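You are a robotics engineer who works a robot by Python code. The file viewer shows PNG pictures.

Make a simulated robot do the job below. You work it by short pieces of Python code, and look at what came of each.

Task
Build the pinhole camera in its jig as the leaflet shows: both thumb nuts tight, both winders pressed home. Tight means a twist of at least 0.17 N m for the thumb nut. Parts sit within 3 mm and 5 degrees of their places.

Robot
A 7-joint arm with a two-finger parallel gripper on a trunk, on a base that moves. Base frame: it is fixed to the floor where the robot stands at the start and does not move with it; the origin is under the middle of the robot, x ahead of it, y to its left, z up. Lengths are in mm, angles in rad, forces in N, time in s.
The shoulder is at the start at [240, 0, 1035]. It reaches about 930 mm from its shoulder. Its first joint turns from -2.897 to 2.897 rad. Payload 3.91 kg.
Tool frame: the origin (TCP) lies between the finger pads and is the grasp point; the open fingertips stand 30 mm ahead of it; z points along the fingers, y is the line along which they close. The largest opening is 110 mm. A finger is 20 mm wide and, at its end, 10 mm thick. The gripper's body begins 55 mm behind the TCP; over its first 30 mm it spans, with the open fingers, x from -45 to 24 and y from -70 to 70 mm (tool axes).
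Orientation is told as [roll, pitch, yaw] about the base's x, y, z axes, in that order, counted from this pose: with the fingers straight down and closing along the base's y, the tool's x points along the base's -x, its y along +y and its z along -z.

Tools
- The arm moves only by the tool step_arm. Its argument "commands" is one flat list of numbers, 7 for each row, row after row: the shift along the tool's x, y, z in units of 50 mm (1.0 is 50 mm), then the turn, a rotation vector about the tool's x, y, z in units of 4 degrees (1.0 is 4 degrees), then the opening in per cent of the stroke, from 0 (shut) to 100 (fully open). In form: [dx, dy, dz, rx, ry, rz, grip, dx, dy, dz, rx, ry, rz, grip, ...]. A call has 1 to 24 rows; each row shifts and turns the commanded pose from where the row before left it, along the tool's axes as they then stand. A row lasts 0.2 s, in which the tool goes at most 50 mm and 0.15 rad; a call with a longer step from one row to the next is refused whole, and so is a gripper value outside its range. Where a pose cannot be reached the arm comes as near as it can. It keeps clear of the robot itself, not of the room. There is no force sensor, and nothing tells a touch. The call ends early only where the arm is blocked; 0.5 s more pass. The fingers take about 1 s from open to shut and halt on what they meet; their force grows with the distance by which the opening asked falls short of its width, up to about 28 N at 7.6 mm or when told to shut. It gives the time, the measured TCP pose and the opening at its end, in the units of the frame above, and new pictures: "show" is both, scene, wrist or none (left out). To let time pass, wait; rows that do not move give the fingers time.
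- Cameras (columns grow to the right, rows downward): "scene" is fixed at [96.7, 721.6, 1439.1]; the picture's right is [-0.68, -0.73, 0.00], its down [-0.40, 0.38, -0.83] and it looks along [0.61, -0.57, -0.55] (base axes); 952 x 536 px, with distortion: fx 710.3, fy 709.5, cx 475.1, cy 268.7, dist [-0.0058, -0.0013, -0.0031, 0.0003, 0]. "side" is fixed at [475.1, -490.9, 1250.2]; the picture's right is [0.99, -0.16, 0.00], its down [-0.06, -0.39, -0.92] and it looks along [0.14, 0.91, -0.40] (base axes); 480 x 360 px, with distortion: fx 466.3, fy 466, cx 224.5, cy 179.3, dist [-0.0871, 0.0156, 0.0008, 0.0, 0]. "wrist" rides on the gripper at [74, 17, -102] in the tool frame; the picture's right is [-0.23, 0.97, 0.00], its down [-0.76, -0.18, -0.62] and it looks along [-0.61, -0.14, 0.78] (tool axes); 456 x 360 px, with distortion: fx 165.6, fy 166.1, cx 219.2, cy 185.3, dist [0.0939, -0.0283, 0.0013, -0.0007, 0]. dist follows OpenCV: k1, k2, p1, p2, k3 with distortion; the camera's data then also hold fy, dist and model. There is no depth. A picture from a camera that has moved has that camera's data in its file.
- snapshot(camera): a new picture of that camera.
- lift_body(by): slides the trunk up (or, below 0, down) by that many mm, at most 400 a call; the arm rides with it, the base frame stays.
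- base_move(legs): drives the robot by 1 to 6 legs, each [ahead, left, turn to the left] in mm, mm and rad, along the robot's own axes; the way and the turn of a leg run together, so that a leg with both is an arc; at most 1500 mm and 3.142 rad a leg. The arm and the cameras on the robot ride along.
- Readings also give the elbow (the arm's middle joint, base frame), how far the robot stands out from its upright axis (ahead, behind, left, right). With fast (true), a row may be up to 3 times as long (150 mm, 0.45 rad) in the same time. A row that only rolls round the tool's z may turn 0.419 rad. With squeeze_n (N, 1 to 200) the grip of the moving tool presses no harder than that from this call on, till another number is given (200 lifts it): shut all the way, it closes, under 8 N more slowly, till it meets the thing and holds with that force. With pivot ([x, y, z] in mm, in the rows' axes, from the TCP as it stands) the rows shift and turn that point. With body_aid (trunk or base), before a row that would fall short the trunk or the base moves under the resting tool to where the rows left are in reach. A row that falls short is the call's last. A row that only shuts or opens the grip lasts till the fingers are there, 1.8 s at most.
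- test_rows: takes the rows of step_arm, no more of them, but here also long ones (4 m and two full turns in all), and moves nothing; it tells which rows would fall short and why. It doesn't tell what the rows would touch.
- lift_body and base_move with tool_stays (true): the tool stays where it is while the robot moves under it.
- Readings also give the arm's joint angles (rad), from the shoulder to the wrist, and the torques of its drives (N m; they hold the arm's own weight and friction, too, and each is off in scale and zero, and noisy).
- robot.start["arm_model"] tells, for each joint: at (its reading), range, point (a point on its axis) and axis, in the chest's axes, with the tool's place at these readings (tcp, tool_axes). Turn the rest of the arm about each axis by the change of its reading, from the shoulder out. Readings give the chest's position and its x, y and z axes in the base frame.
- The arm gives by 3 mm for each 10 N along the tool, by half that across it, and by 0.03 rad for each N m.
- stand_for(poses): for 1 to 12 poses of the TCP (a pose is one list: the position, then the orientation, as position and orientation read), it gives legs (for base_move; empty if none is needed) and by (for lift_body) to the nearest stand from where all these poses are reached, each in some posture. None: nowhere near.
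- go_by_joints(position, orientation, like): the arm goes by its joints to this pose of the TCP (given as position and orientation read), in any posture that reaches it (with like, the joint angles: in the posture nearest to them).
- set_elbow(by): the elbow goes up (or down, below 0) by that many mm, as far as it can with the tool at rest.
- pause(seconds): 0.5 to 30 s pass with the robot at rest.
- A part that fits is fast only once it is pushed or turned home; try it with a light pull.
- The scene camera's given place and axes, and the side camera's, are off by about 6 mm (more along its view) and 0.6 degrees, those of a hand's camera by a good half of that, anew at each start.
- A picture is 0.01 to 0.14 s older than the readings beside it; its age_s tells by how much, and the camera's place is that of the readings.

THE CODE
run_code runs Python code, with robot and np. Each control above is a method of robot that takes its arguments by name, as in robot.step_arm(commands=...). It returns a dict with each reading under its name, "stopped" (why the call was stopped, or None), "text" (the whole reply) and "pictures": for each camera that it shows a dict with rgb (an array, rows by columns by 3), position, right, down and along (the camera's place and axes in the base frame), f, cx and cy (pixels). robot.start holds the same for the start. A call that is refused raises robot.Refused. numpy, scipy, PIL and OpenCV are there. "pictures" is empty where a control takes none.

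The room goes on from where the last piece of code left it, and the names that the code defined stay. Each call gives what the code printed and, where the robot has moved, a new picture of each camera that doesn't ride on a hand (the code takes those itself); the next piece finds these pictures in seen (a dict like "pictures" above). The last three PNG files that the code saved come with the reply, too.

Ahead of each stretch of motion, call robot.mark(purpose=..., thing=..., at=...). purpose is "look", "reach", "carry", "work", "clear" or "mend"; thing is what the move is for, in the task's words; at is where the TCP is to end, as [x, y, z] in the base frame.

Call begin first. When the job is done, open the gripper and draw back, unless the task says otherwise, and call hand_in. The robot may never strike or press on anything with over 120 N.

Request:
begin()

```text
The code runs in /workdir/runs/start0.
clock: 0.0
position: [433.9, 207.9, 1176.5]
orientation: [-0.001, 0.0, 0.0]
finger_gap: 110.1
joint angles: [0.356, 1.995, -0.768, 2.0, -0.777, 2.011, -1.131]
joint torques: [-0.8, 7.9, 5.6, -6.36, -0.07, 0.15, 0.02]
elbow: [546.5, -88.0, 1204.8]
trunk travel left (down, up): [-550.0, 132.0]
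robot x, y, heading: [-1.7, 1.2, -0.002]
stands out: [623.0, 340.0, 340.0, 340.0]
chest position: [139.7, 0.0, 1034.9]
chest axes: [[1.0, 0.0, 0.0], [0.0, 1.0, 0.0], [0.0, 0.0, 1.0]]
at 0 s; pictures: scene, side
```

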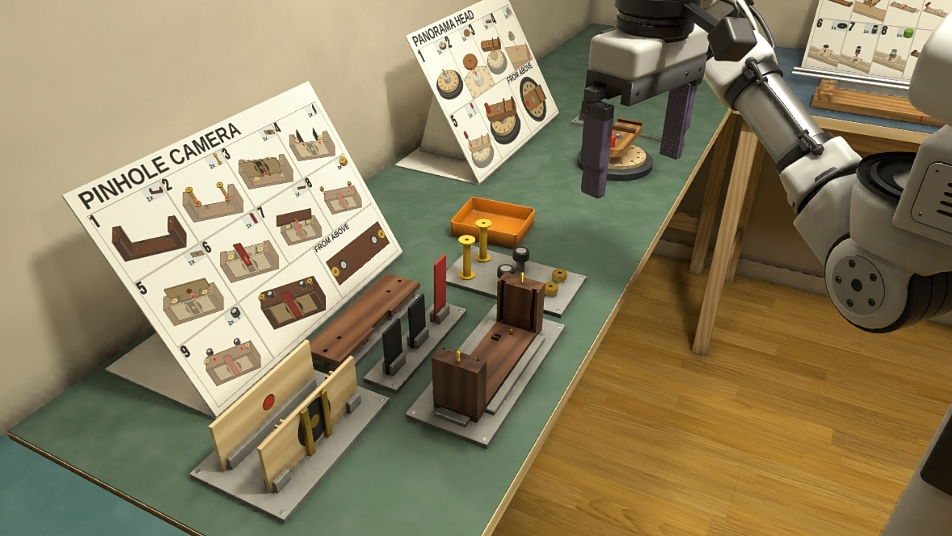

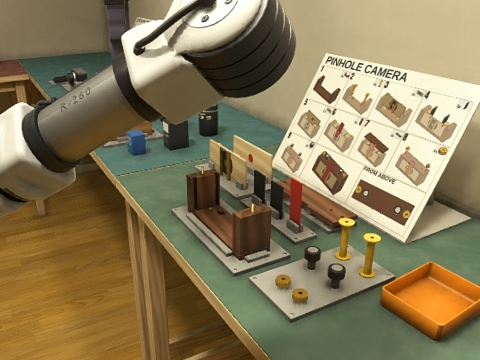

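```python
import numpy as np, cv2, os
from PIL import Image
print(robot.start.keys())
print(robot.start['text'])
print(robot.start['arm_model'])
P={}
for c in ['scene','side','wrist']:
    r=robot.snapshot(camera=c)
    p=r['pictures'][c]
    P[c]=p
    print(c,{k:v for k,v in p.items() if k!='rgb'})
def crop(im,x0,y0,x1,y1,s,name):
    a=im[y0:y1,x0:x1]
    a=cv2.resize(a,None,fx=s,fy=s,interpolation=cv2.INTER_CUBIC)
    Image.fromarray(a).save(name)
crop(P['scene']['rgb'],55,70,415,425,4,'leaf.png')
crop(P['scene']['rgb'],180,180,600,530,3.5,'parts.png')
crop(P['wrist']['rgb'],0,0,456,360,3,'wrist.png')
print(os.getcwd())
```

```text
dict_keys(['stopped', 'text', 'clock', 'position', 'orientation', 'finger_gap', 'joint angles', 'joint torques', 'elbow', 'trunk travel left (down, up)', 'robot x, y, heading', 'stands out', 'chest position', 'chest axes', 'pictures', 'arm_model'])
clock: 0.0
position: [433.9, 207.9, 1176.5]
orientation: [-0.001, 0.0, 0.0]
finger_gap: 110.1
joint angles: [0.356, 1.995, -0.768, 2.0, -0.777, 2.011, -1.131]
joint torques: [-0.8, 7.9, 5.6, -6.36, -0.07, 0.15, 0.02]
elbow: [546.5, -88.0, 1204.8]
trunk travel left (down, up): [-550.0, 132.0]
robot x, y, heading: [-1.7, 1.2, -0.002]
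stands out: [623.0, 340.0, 340.0, 340.0]
chest position: [139.7, 0.0, 1034.9]
chest axes: [[1.0, 0.0, 0.0], [0.0, 1.0, 0.0], [0.0, 0.0, 1.0]]
{'at': [0.35675, 1.99404, -0.76882, 1.99962, -0.77632, 2.00992, -1.13045], 'range': [[-2.86234, 2.86234], [-1.15192, 2.16421], [-2.56563, 2.56563], [0.03491, 2.56563], [-2.86234, 2.86234], [-2.00713, 2.00713], [-3.00197, 3.00197]], 'point': [[100.0, 0.0, 100.0], [100.0, 0.0, 0.0], [192.3, -34.4, 44.4], [406.4, -88.0, 171.0], [388.8, 7.2, 242.8], [294.3, 207.6, 346.9], [294.3, 207.6, 276.9]], 'axis': [[0.0, 0.0, -1.0], [-0.3491, -0.9371, 0.0], [0.8544, -0.3183, 0.4108], [-0.5186, -0.5738, 0.6339], [-0.3861, 0.8186, 0.4252], [-0.9045, -0.4264, -0.0004], [0.0003, 0.0002, -1.0]], 'slides': [False, False, False, False, False, False, False], 'tcp': [294.4, 207.6, 141.9], 'tool_axes': [[-1.0, -0.0001, -0.0003], [-0.0001, 1.0, 0.0002], [0.0003, 0.0002, -1.0]]}
scene {'position': array([  96.7,  721.6, 1439.1]), 'right': array([-0.6835, -0.73  ,  0.    ]), 'down': array([-0.402 ,  0.3764, -0.8347]), 'along': array([ 0.6093, -0.5705, -0.5508]), 'f': 710.3, 'cx': 475.1, 'cy': 268.7, 'fy': 709.5, 'dist': array([-0.0058, -0.0013, -0.0031,  0.0003,  0.    ]), 'model': 'radial', 'age_s': 0.046}
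side {'position': array([ 475.1, -490.9, 1250.2]), 'right': array([ 0.9876, -0.1568,  0.    ]), 'down': array([-0.0623, -0.3922, -0.9178]), 'along': array([ 0.1439,  0.9064, -0.3971]), 'f': 466.3, 'cx': 224.5, 'cy': 179.3, 'fy': 466.0, 'dist': array([-0.0871,  0.0156,  0.0008,  0.    ,  0.    ]), 'model': 'radial', 'age_s': 0.024}
wrist {'position': array([ 360.2,  226.3, 1279.2]), 'right': array([2.267e-01, 9.740e-01, 9.000e-04]), 'down': array([ 0.7612, -0.1777,  0.6237]), 'along': array([ 0.6077, -0.1406, -0.7817]), 'f': 165.6, 'cx': 219.2, 'cy': 185.3, 'fy': 166.1, 'dist': array([ 0.0939, -0.0283,  0.0013, -0.0007,  0.    ]), 'model': 'radial', 'age_s': 0.051}
/workdir/runs/start0
at 0 s; pictures: leaf.png, parts.png, wrist.png
```

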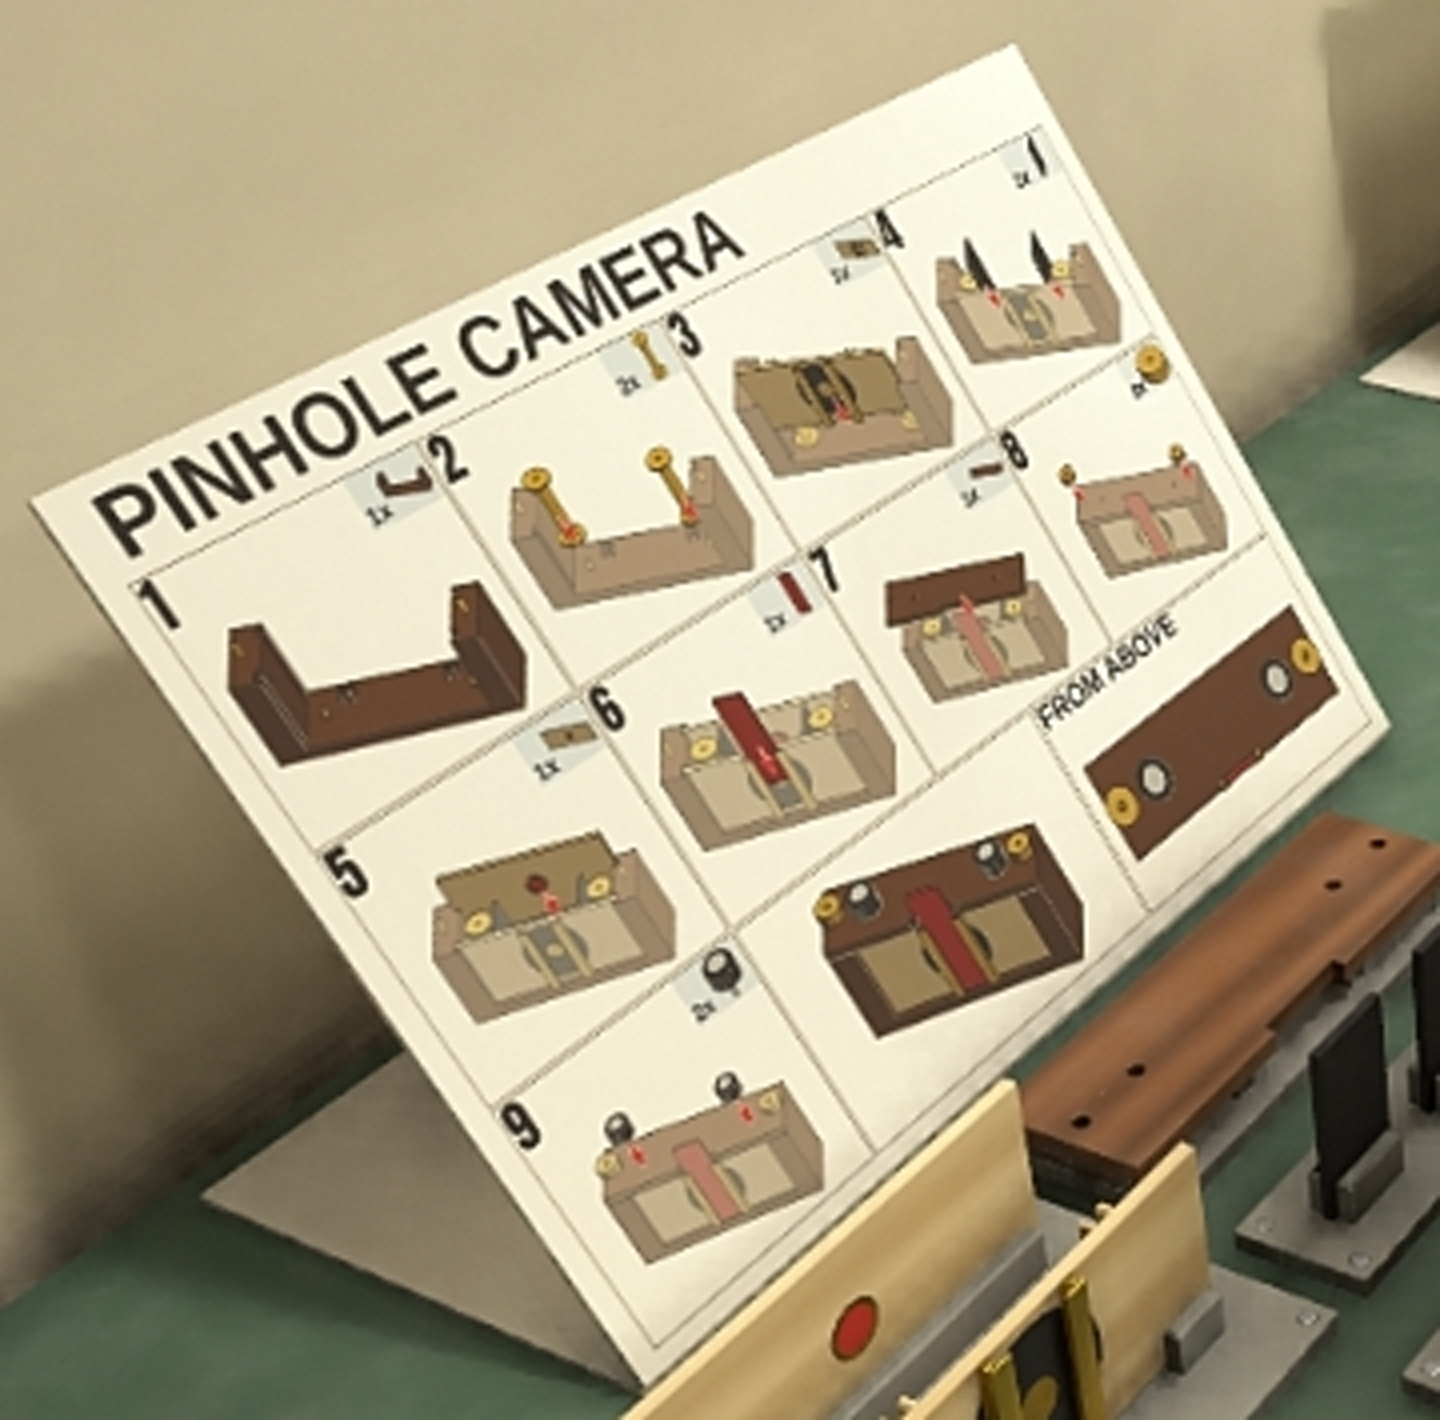

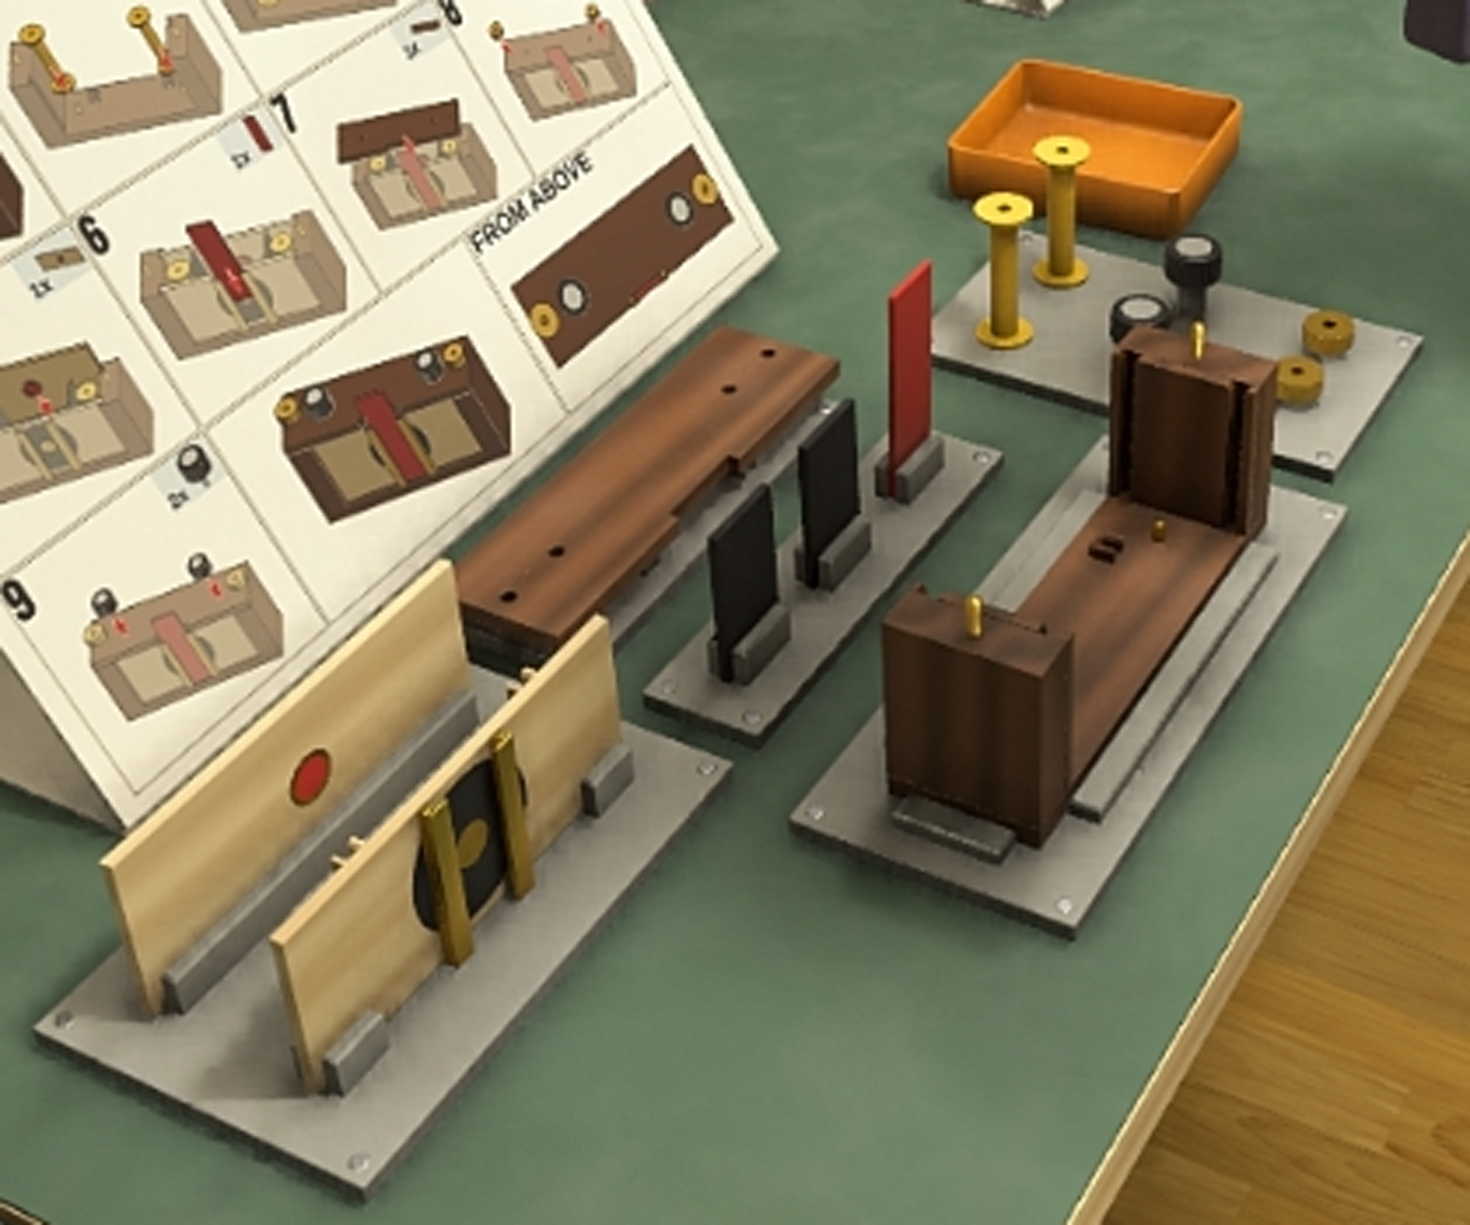

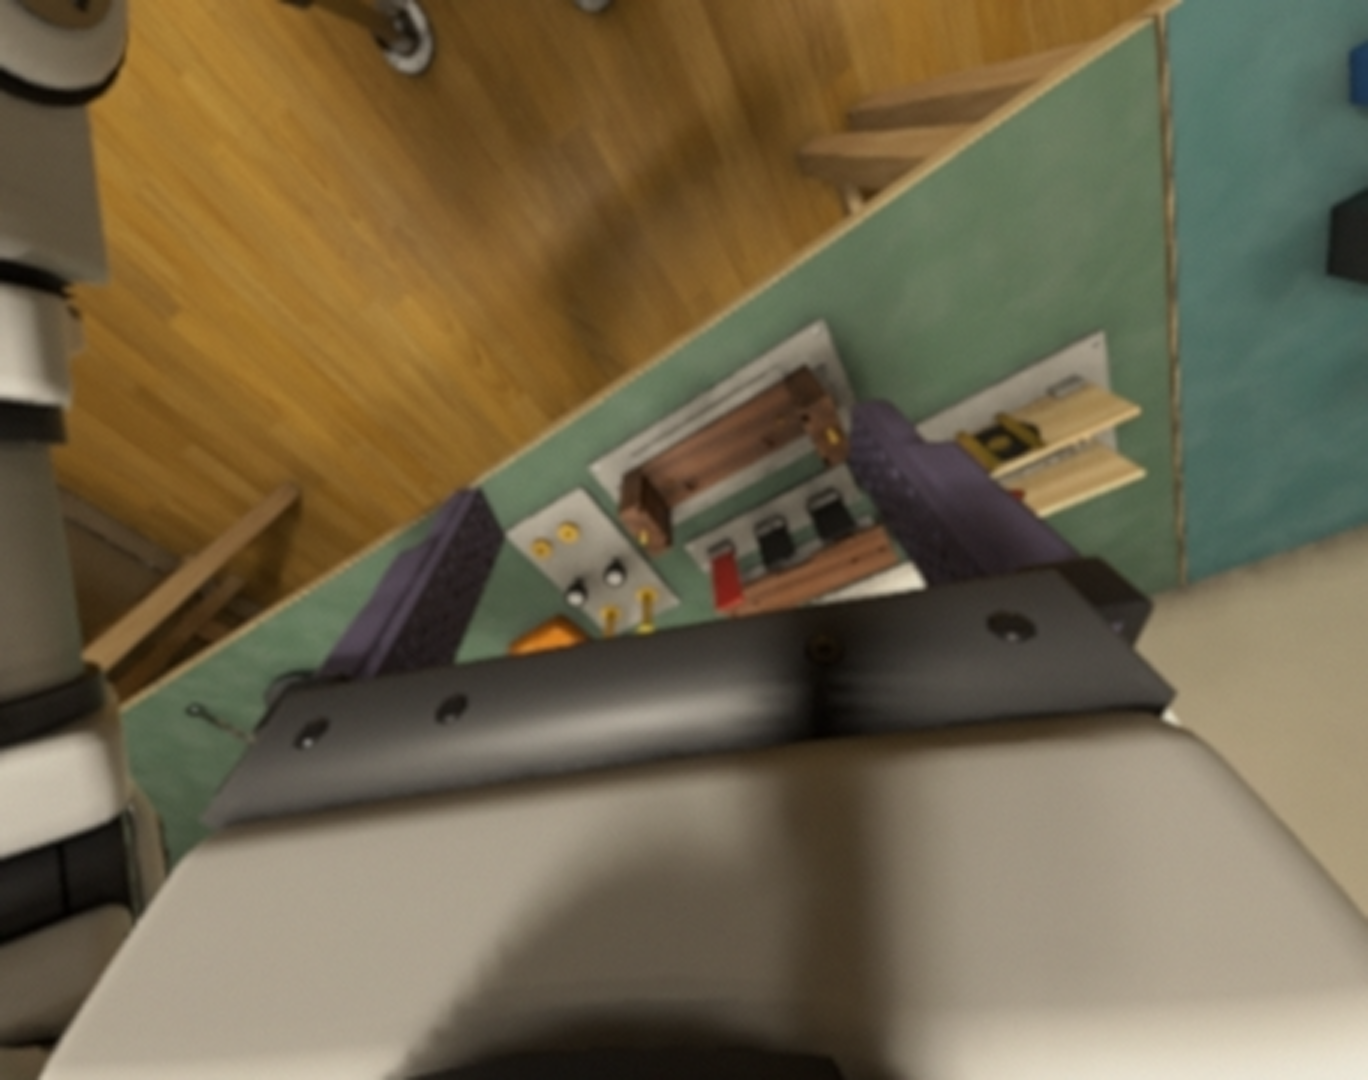

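```python
def avg(c,n=8):
    ims=[];
    for i in range(n):
        p=robot.snapshot(camera=c)['pictures'][c]; ims.append(p['rgb'].astype(np.float32))
    p=dict(p); p['rgb']=np.clip(np.mean(ims,0),0,255).astype(np.uint8); p['f32']=np.mean(ims,0)
    return p
S0=avg('scene',12); D0=avg('side',12); W0=avg('wrist',8)
src=np.float32([[55+30/4,70+497/4],[55+1015/4,70+43/4],[55+1390/4,70+724/4],[55+643/4,70+1390/4]])-0.375
dst=np.float32([[0,0],[1800,0],[1800,1500],[0,1500]])
H=cv2.getPerspectiveTransform(src,dst)
a=cv2.warpPerspective(S0['rgb'],H,(1800,1500),flags=cv2.INTER_CUBIC)
Image.fromarray(a).save('leafr.png')
crop(D0['rgb'],160,125,420,330,6,'side.png')
crop(D0['rgb'],270,45,480,250,7,'sideleaf.png')
```

```text
at 0 s; pictures: leafr.png, side.png, sideleaf.png
```

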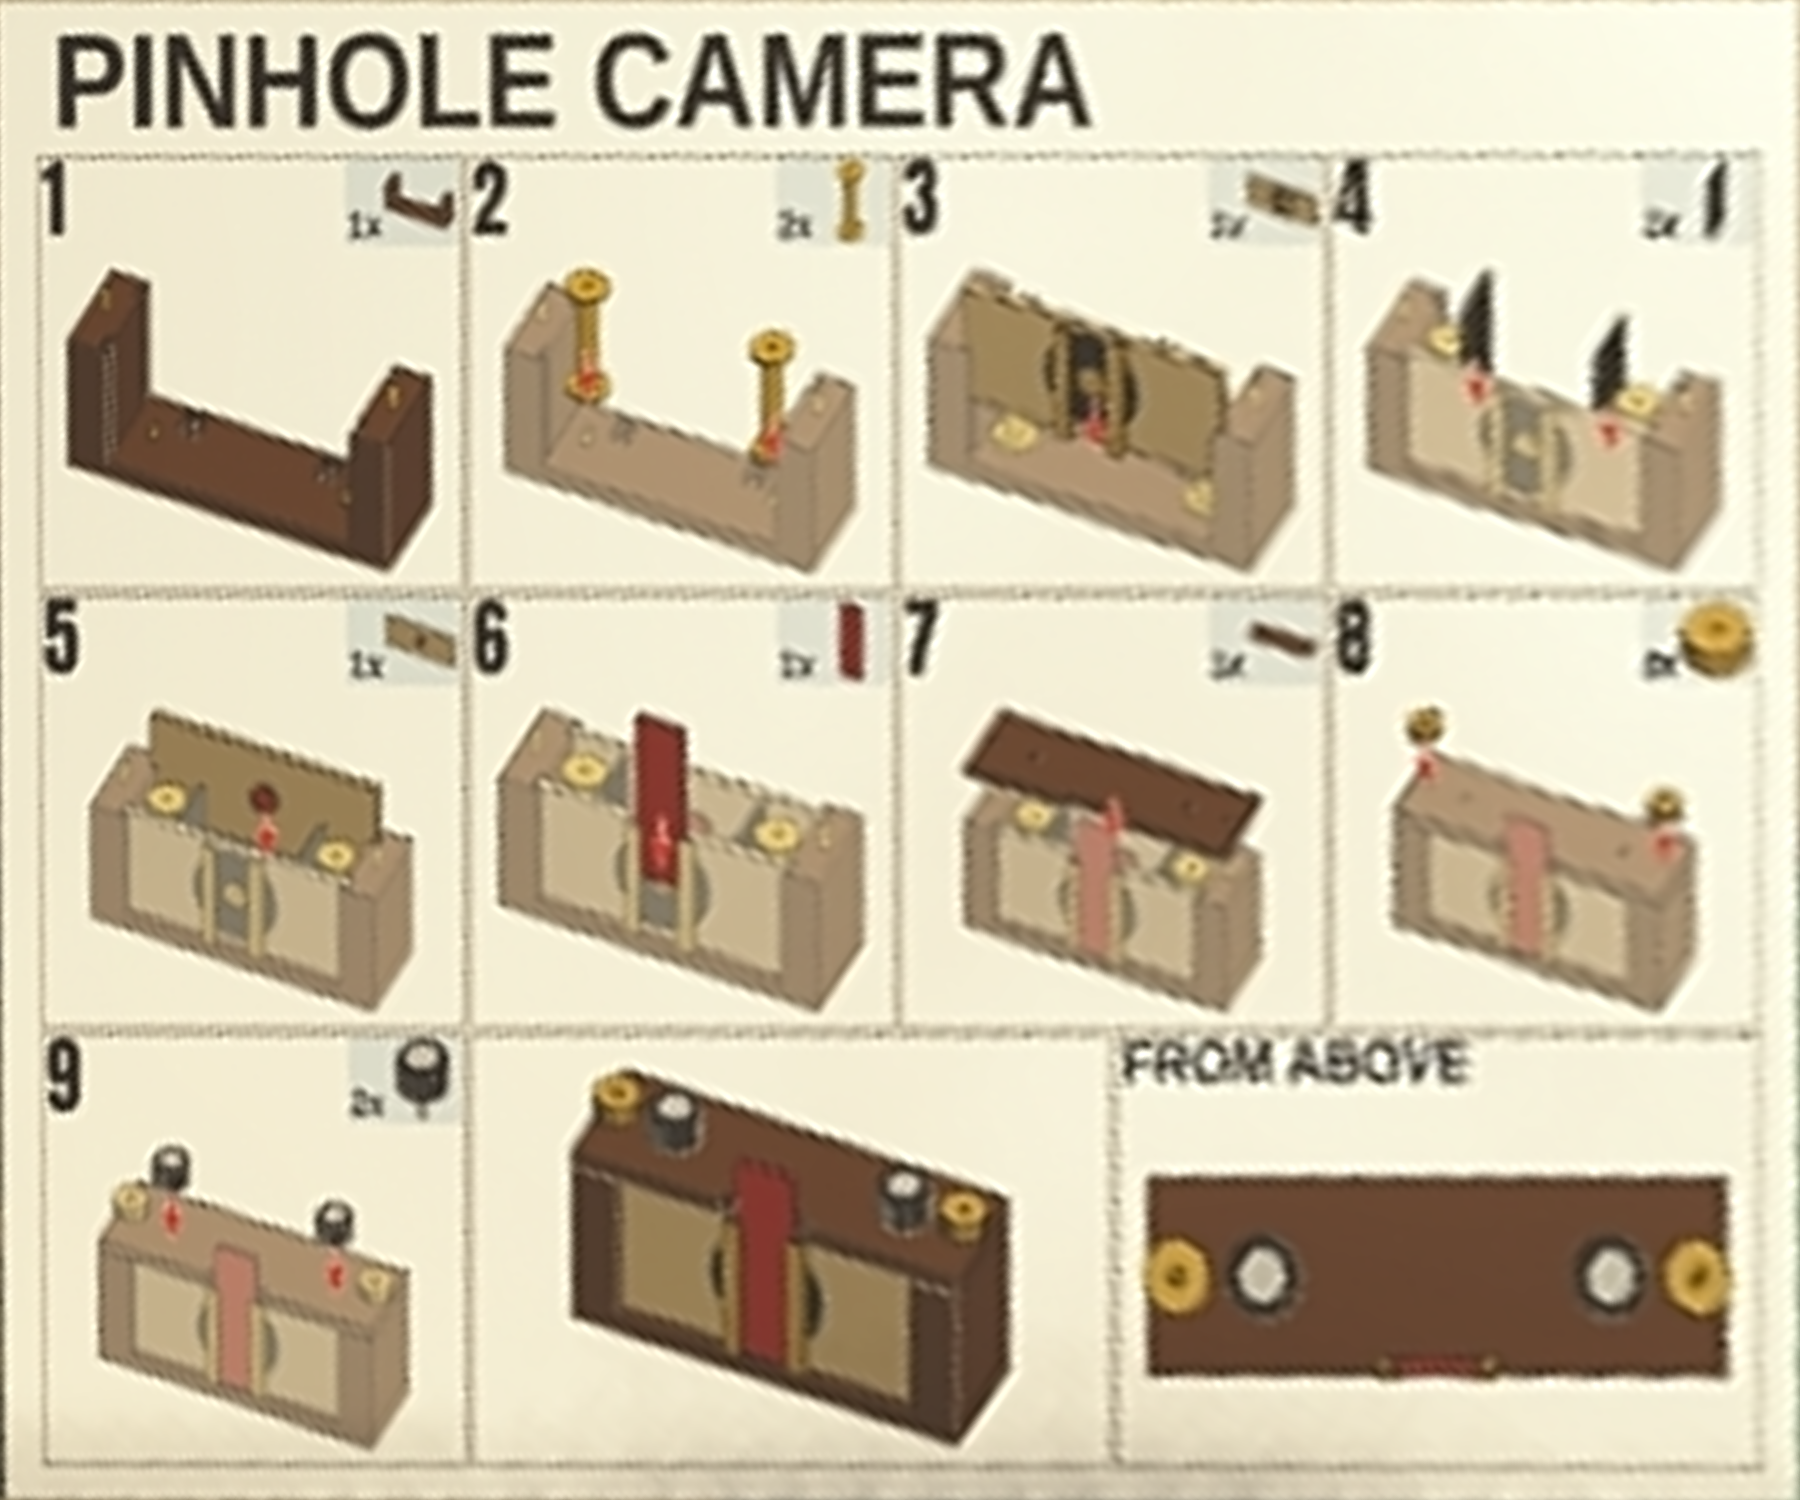

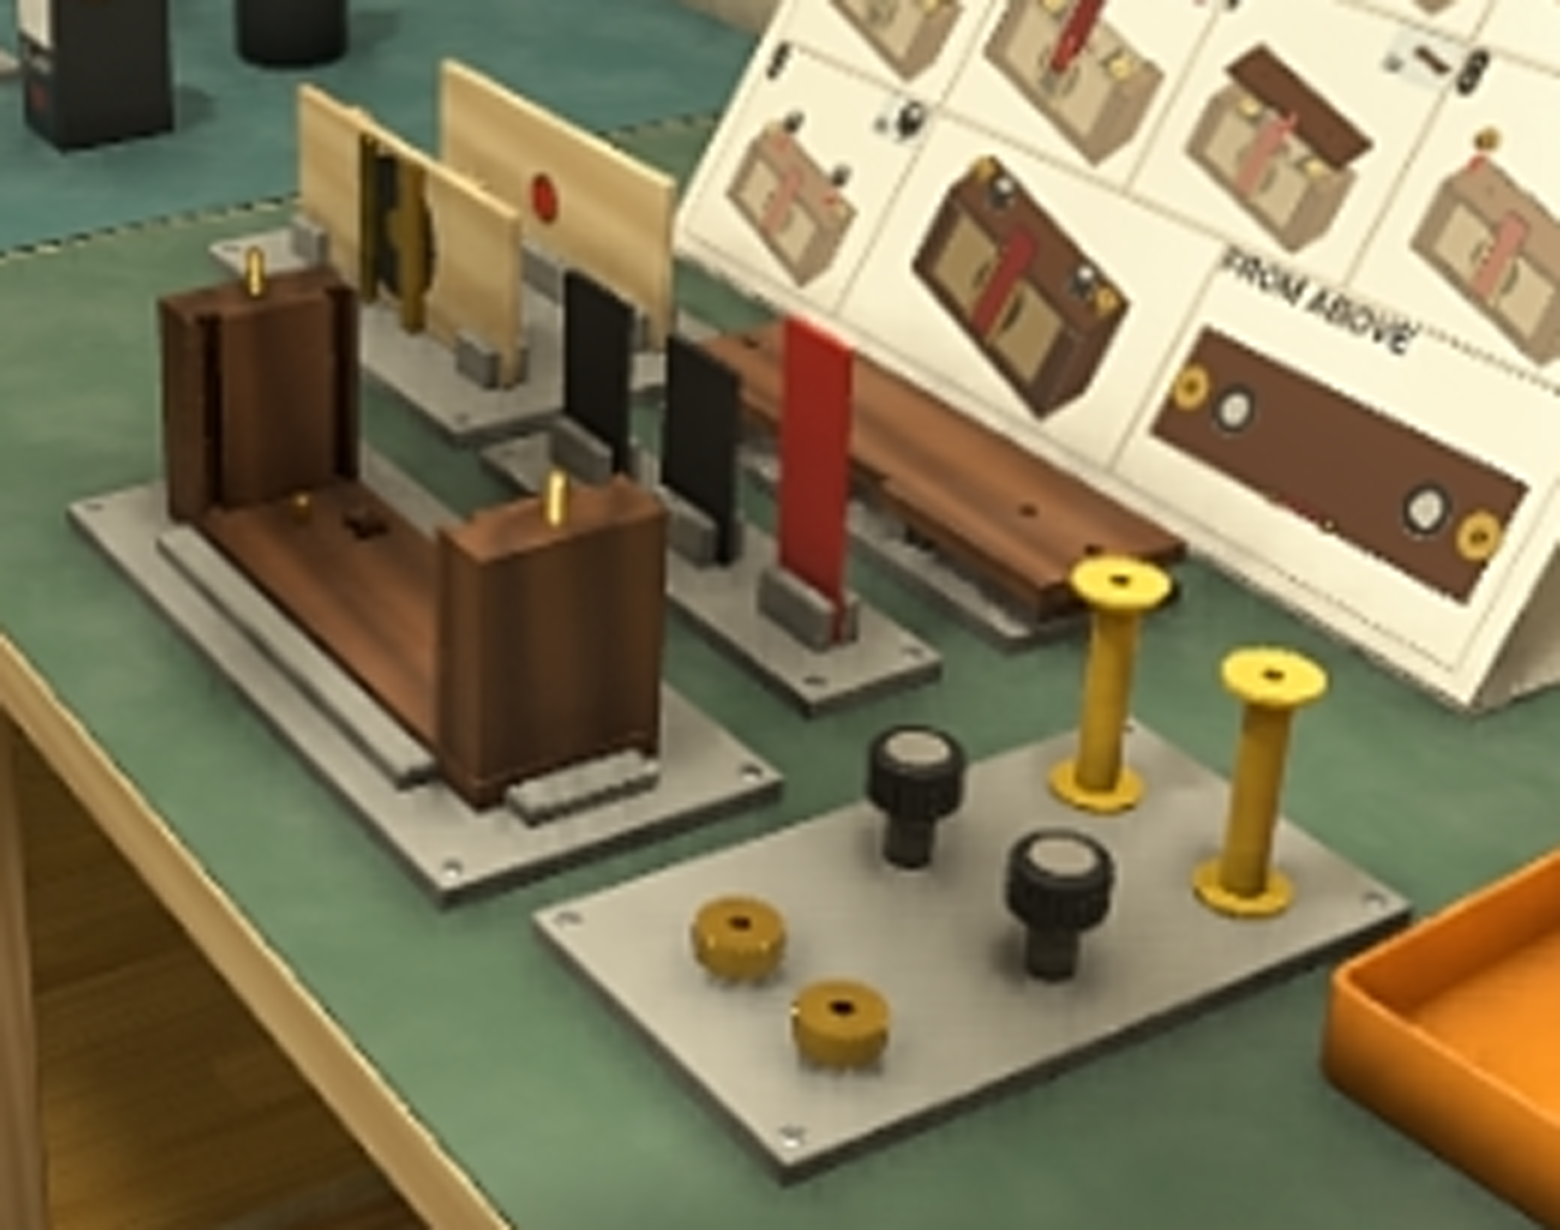

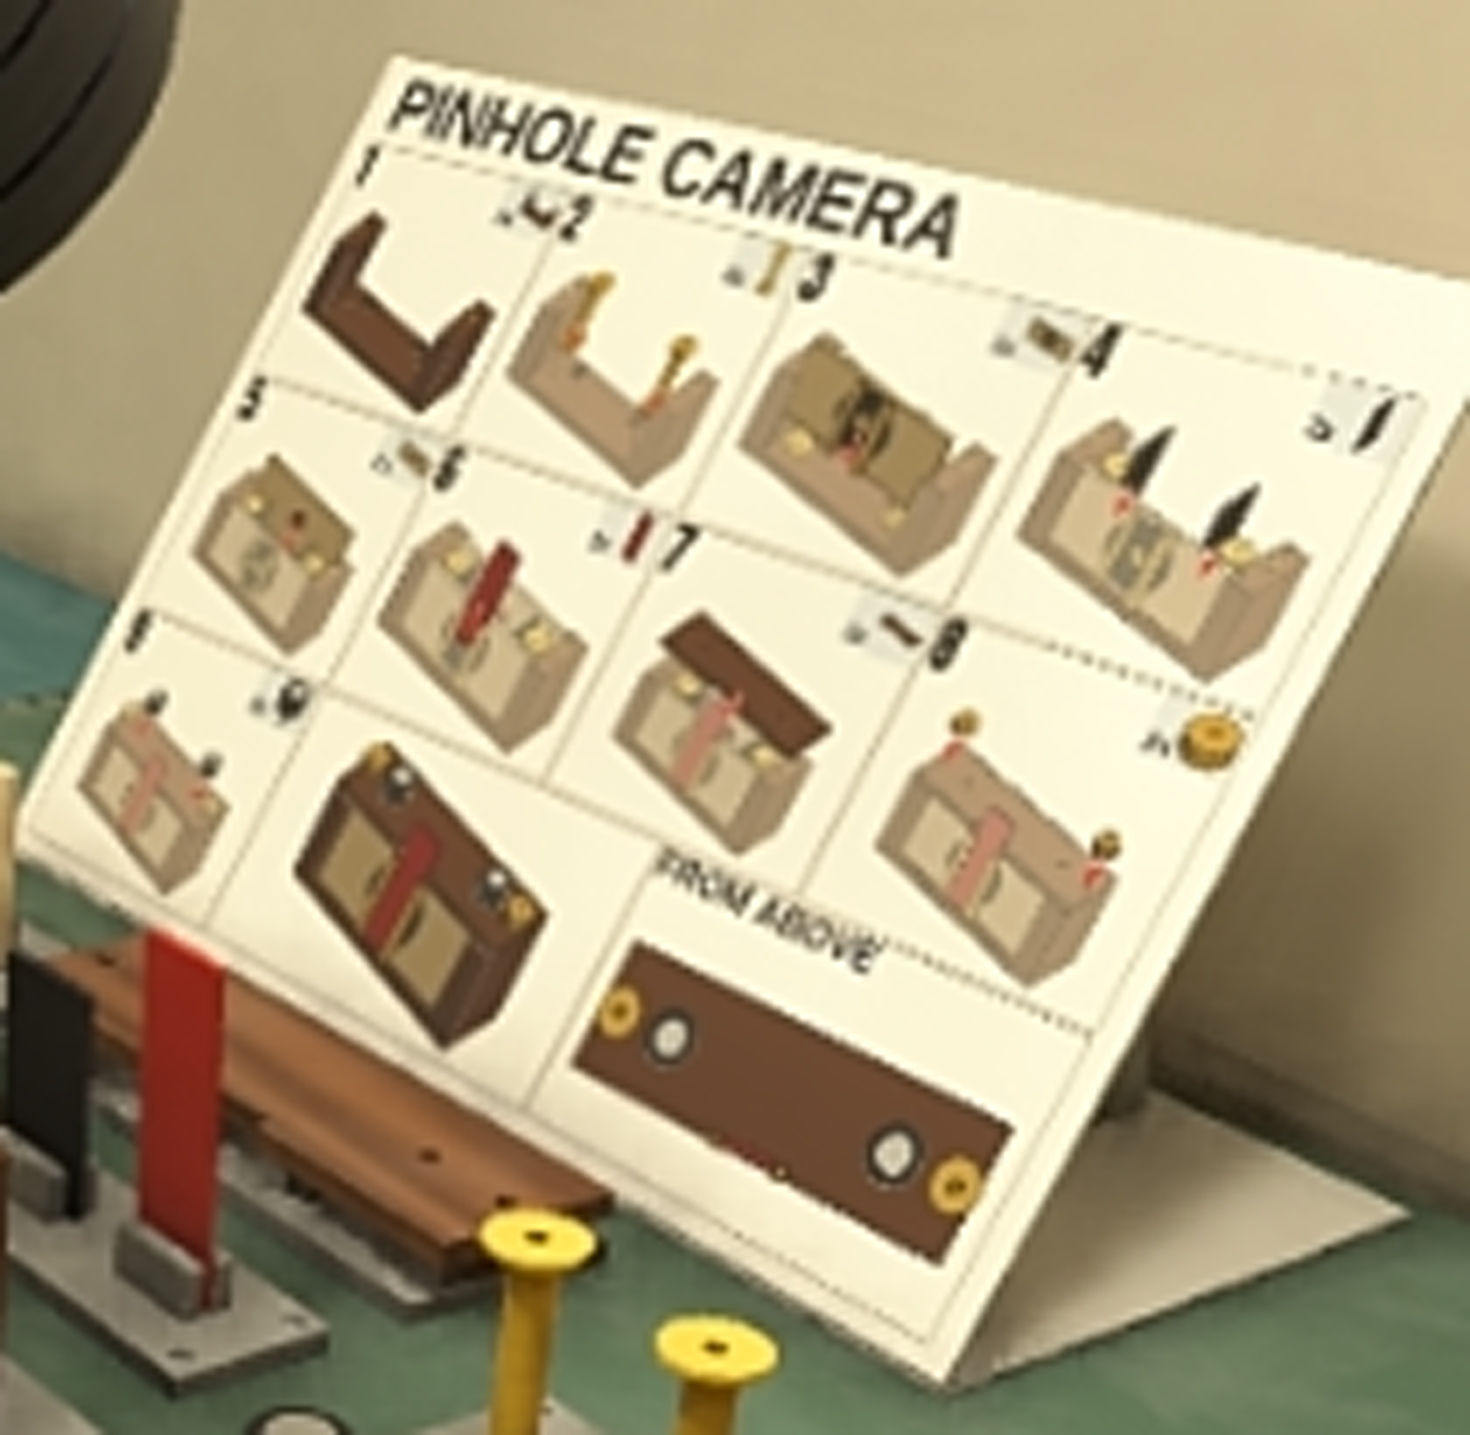

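```python
from scipy.spatial.transform import Rotation as Rot
from scipy.optimize import least_squares
def cam_of(p):
    R=np.array([p['right'],p['down'],p['along']],float)
    U,_,Vt=np.linalg.svd(R); R=U@Vt
    return dict(R=R,C=np.array(p['position'],float),K=np.array([[p['f'],0,p['cx']],[0,p['fy'],p['cy']],[0,0,1.]]),d=np.array(p['dist'],float))
def proj(c,X):
    X=np.atleast_2d(np.asarray(X,float)); Y=(X-c['C'])@c['R'].T
    x=Y[:,0]/Y[:,2]; y=Y[:,1]/Y[:,2]; r2=x*x+y*y; k1,k2,p1,p2,k3=c['d']
    f=1+k1*r2+k2*r2*r2+k3*r2**3
    xd=x*f+2*p1*x*y+p2*(r2+2*x*x); yd=y*f+p1*(r2+2*y*y)+2*p2*x*y
    return np.stack([c['K'][0,0]*xd+c['K'][0,2],c['K'][1,1]*yd+c['K'][1,2]],1)
def ray(c,uv):
    n=cv2.undistortPointsIter(np.array([[uv]],float),c['K'],c['d'],None,None,(cv2.TERM_CRITERIA_COUNT|cv2.TERM_CRITERIA_EPS,100,1e-10))[0,0]
    v=c['R'].T@np.array([n[0],n[1],1]); return v/np.linalg.norm(v)
def onz(c,uv,z):
    v=ray(c,uv); return c['C']+v*(z-c['C'][2])/v[2]
def tri(obs):
    A=np.zeros((3,3));b=np.zeros(3)
    for c,uv in obs:
        v=ray(c,uv);M=np.eye(3)-np.outer(v,v);A+=M;b+=M@c['C']
    X=np.linalg.solve(A,b)
    return X,[np.round(proj(c,X)[0]-uv,2) for c,uv in obs]
cS=cam_of(S0);cD=cam_of(D0);cW=cam_of(W0)
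def un(X,Y,x0,y0,s): return np.array([x0+(X+.5)/s-.5,y0+(Y+.5)/s-.5])
us=lambda X,Y:un(X,Y,180,180,3.5); ud=lambda X,Y:un(X,Y,160,125,6); uw=lambda X,Y:un(X,Y,0,0,3)
pts={'studL':((973,598),(254,252)),'studR':((1198,325),(557,476)),'spA':((1003,208),(1120,581)),'spB':((1061,150),(1273,675)),
'nut1':((1298,371),(740,922)),'nut2':((1329,324),(841,1007)),'w1':((1139,309),(916,748)),'w2':((1193,249),(1060,853)),
'j1':((1064,905),(93,507)),'j2':((1329,512),(451,868)),'s1':((1323,456),(567,917)),'s2':((1403,342),(792,1135)),'s3':((1027,240),(1373,900)),
'lidh':((768,353),(1094,550)),'lidh2':((729,389),(1028,511)),'lidh4':((509,597),(750,343)),'red':((310,777),(543,198)),'r1':((981,457),(814,681)),'f1':((707,768),(461,419)),'f2':((358,1162),(232,247))}
for k,(a,b) in pts.items():
    X,e=tri([(cS,us(*a)),(cD,ud(*b))]); print(k,X.round(1),e)
def view(im,x0,y0,x1,y1,s,name=None,step=10,gamma=1.0,lines=None,pts=None):
    a=im[y0:y1,x0:x1].astype(np.float32)
    a=cv2.resize(a,None,fx=s,fy=s,interpolation=cv2.INTER_CUBIC)
    a=(255*(np.clip(a,0,255)/255)**gamma).astype(np.uint8); a=np.ascontiguousarray(a)
    T=lambda p:((np.asarray(p)-[x0,y0]+.5)*s-.5)
    if step:
      for x in range((x0//step+1)*step,x1,step):
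        X=int(round(T([x,0])[0])); cv2.line(a,(X,0),(X,8),(0,255,255),1); cv2.putText(a,str(x),(X-12,20),0,.4,(0,255,255),1,cv2.LINE_AA)
      for y in range((y0//step+1)*step,y1,step):
        Y=int(round(T([0,y])[1])); cv2.line(a,(0,Y),(8,Y),(0,255,255),1); cv2.putText(a,str(y),(10,Y+4),0,.4,(0,255,255),1,cv2.LINE_AA)
    for L in (lines or []):
        col=(0,255,255)
        if isinstance(L,tuple): L,col=L
        cv2.polylines(a,[np.round(T(L)*16).astype(np.int32)],False,col,1,cv2.LINE_AA,4)
    for p in (pts if pts is not None else []):
        q=np.round(T(p)*16).astype(int); cv2.circle(a,(int(q[0]),int(q[1])),40,(255,0,255),1,cv2.LINE_AA,4)
    if name: Image.fromarray(a).save(name)
    return a
view(S0['f32'],400,260,575,455,8,'a.png',gamma=.7)
view(S0['f32'],185,330,395,530,7,'b.png',gamma=.8)
view(S0['f32'],300,245,475,400,9,'c.png',gamma=.7)
```

```text
studL [559.4 316.4 924.5] [array([-0.77, -0.89]), array([-0.54,  0.46])]
studR [620.  148.8 924. ] [array([-0.63, -0.77]), array([-0.61,  0.56])]
spA [764.8 115.2 897.9] [array([-0.54, -0.86]), array([-0.65,  0.71])]
spB [783.8  63.1 897.8] [array([-0.47, -0.77]), array([-0.63,  0.69])]
nut1 [647.4  55.9 845.3] [array([-0.79, -0.86]), array([-0.89,  0.74])]
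nut2 [662.   19.5 845.1] [array([-0.68, -0.75]), array([-0.83,  0.7 ])]
w1 [703.9  93.9 866.2] [array([-0.57, -0.74]), array([-0.64,  0.61])]
w2 [722.6  42.2 865.9] [array([-0.74, -0.99]), array([-0.94,  0.9 ])]
j1 [505.6 327.2 834. ] [array([-1.12, -1.05]), array([-0.74,  0.49])]
j2 [584.6 107.  833.5] [array([-0.99, -0.93]), array([-0.97,  0.71])]
s1 [610.1  81.2 833.7] [array([-0.71, -0.71]), array([-0.75,  0.57])]
s2 [642.6  -8.2 832.5] [array([-0.76, -0.76]), array([-0.94,  0.75])]
s3 [816.1  53.8 833. ] [array([-0.58, -0.87]), array([-0.77,  0.79])]
lidh [802.7 214.9 851.5] [array([-0.66, -1.03]), array([-0.67,  0.73])]
lidh2 [792.4 243.  851.6] [array([-0.59, -0.91]), array([-0.56,  0.62])]
lidh4 [741.7 382.6 851.7] [array([-0.78, -1.14]), array([-0.57,  0.61])]
red [689.3 490.6 869.3] [array([-0.85, -1.22]), array([-0.51,  0.53])]
r1 [705.4 182.8 833.7] [array([-0.8 , -1.02]), array([-0.78,  0.73])]
f1 [636.1 373.5 834.2] [array([-0.97, -1.19]), array([-0.67,  0.59])]
f2 [574.3 547.  833.9] [array([-1.38, -1.67]), array([-0.7 ,  0.59])]
at 0 s; pictures: a.png, b.png, c.png
```

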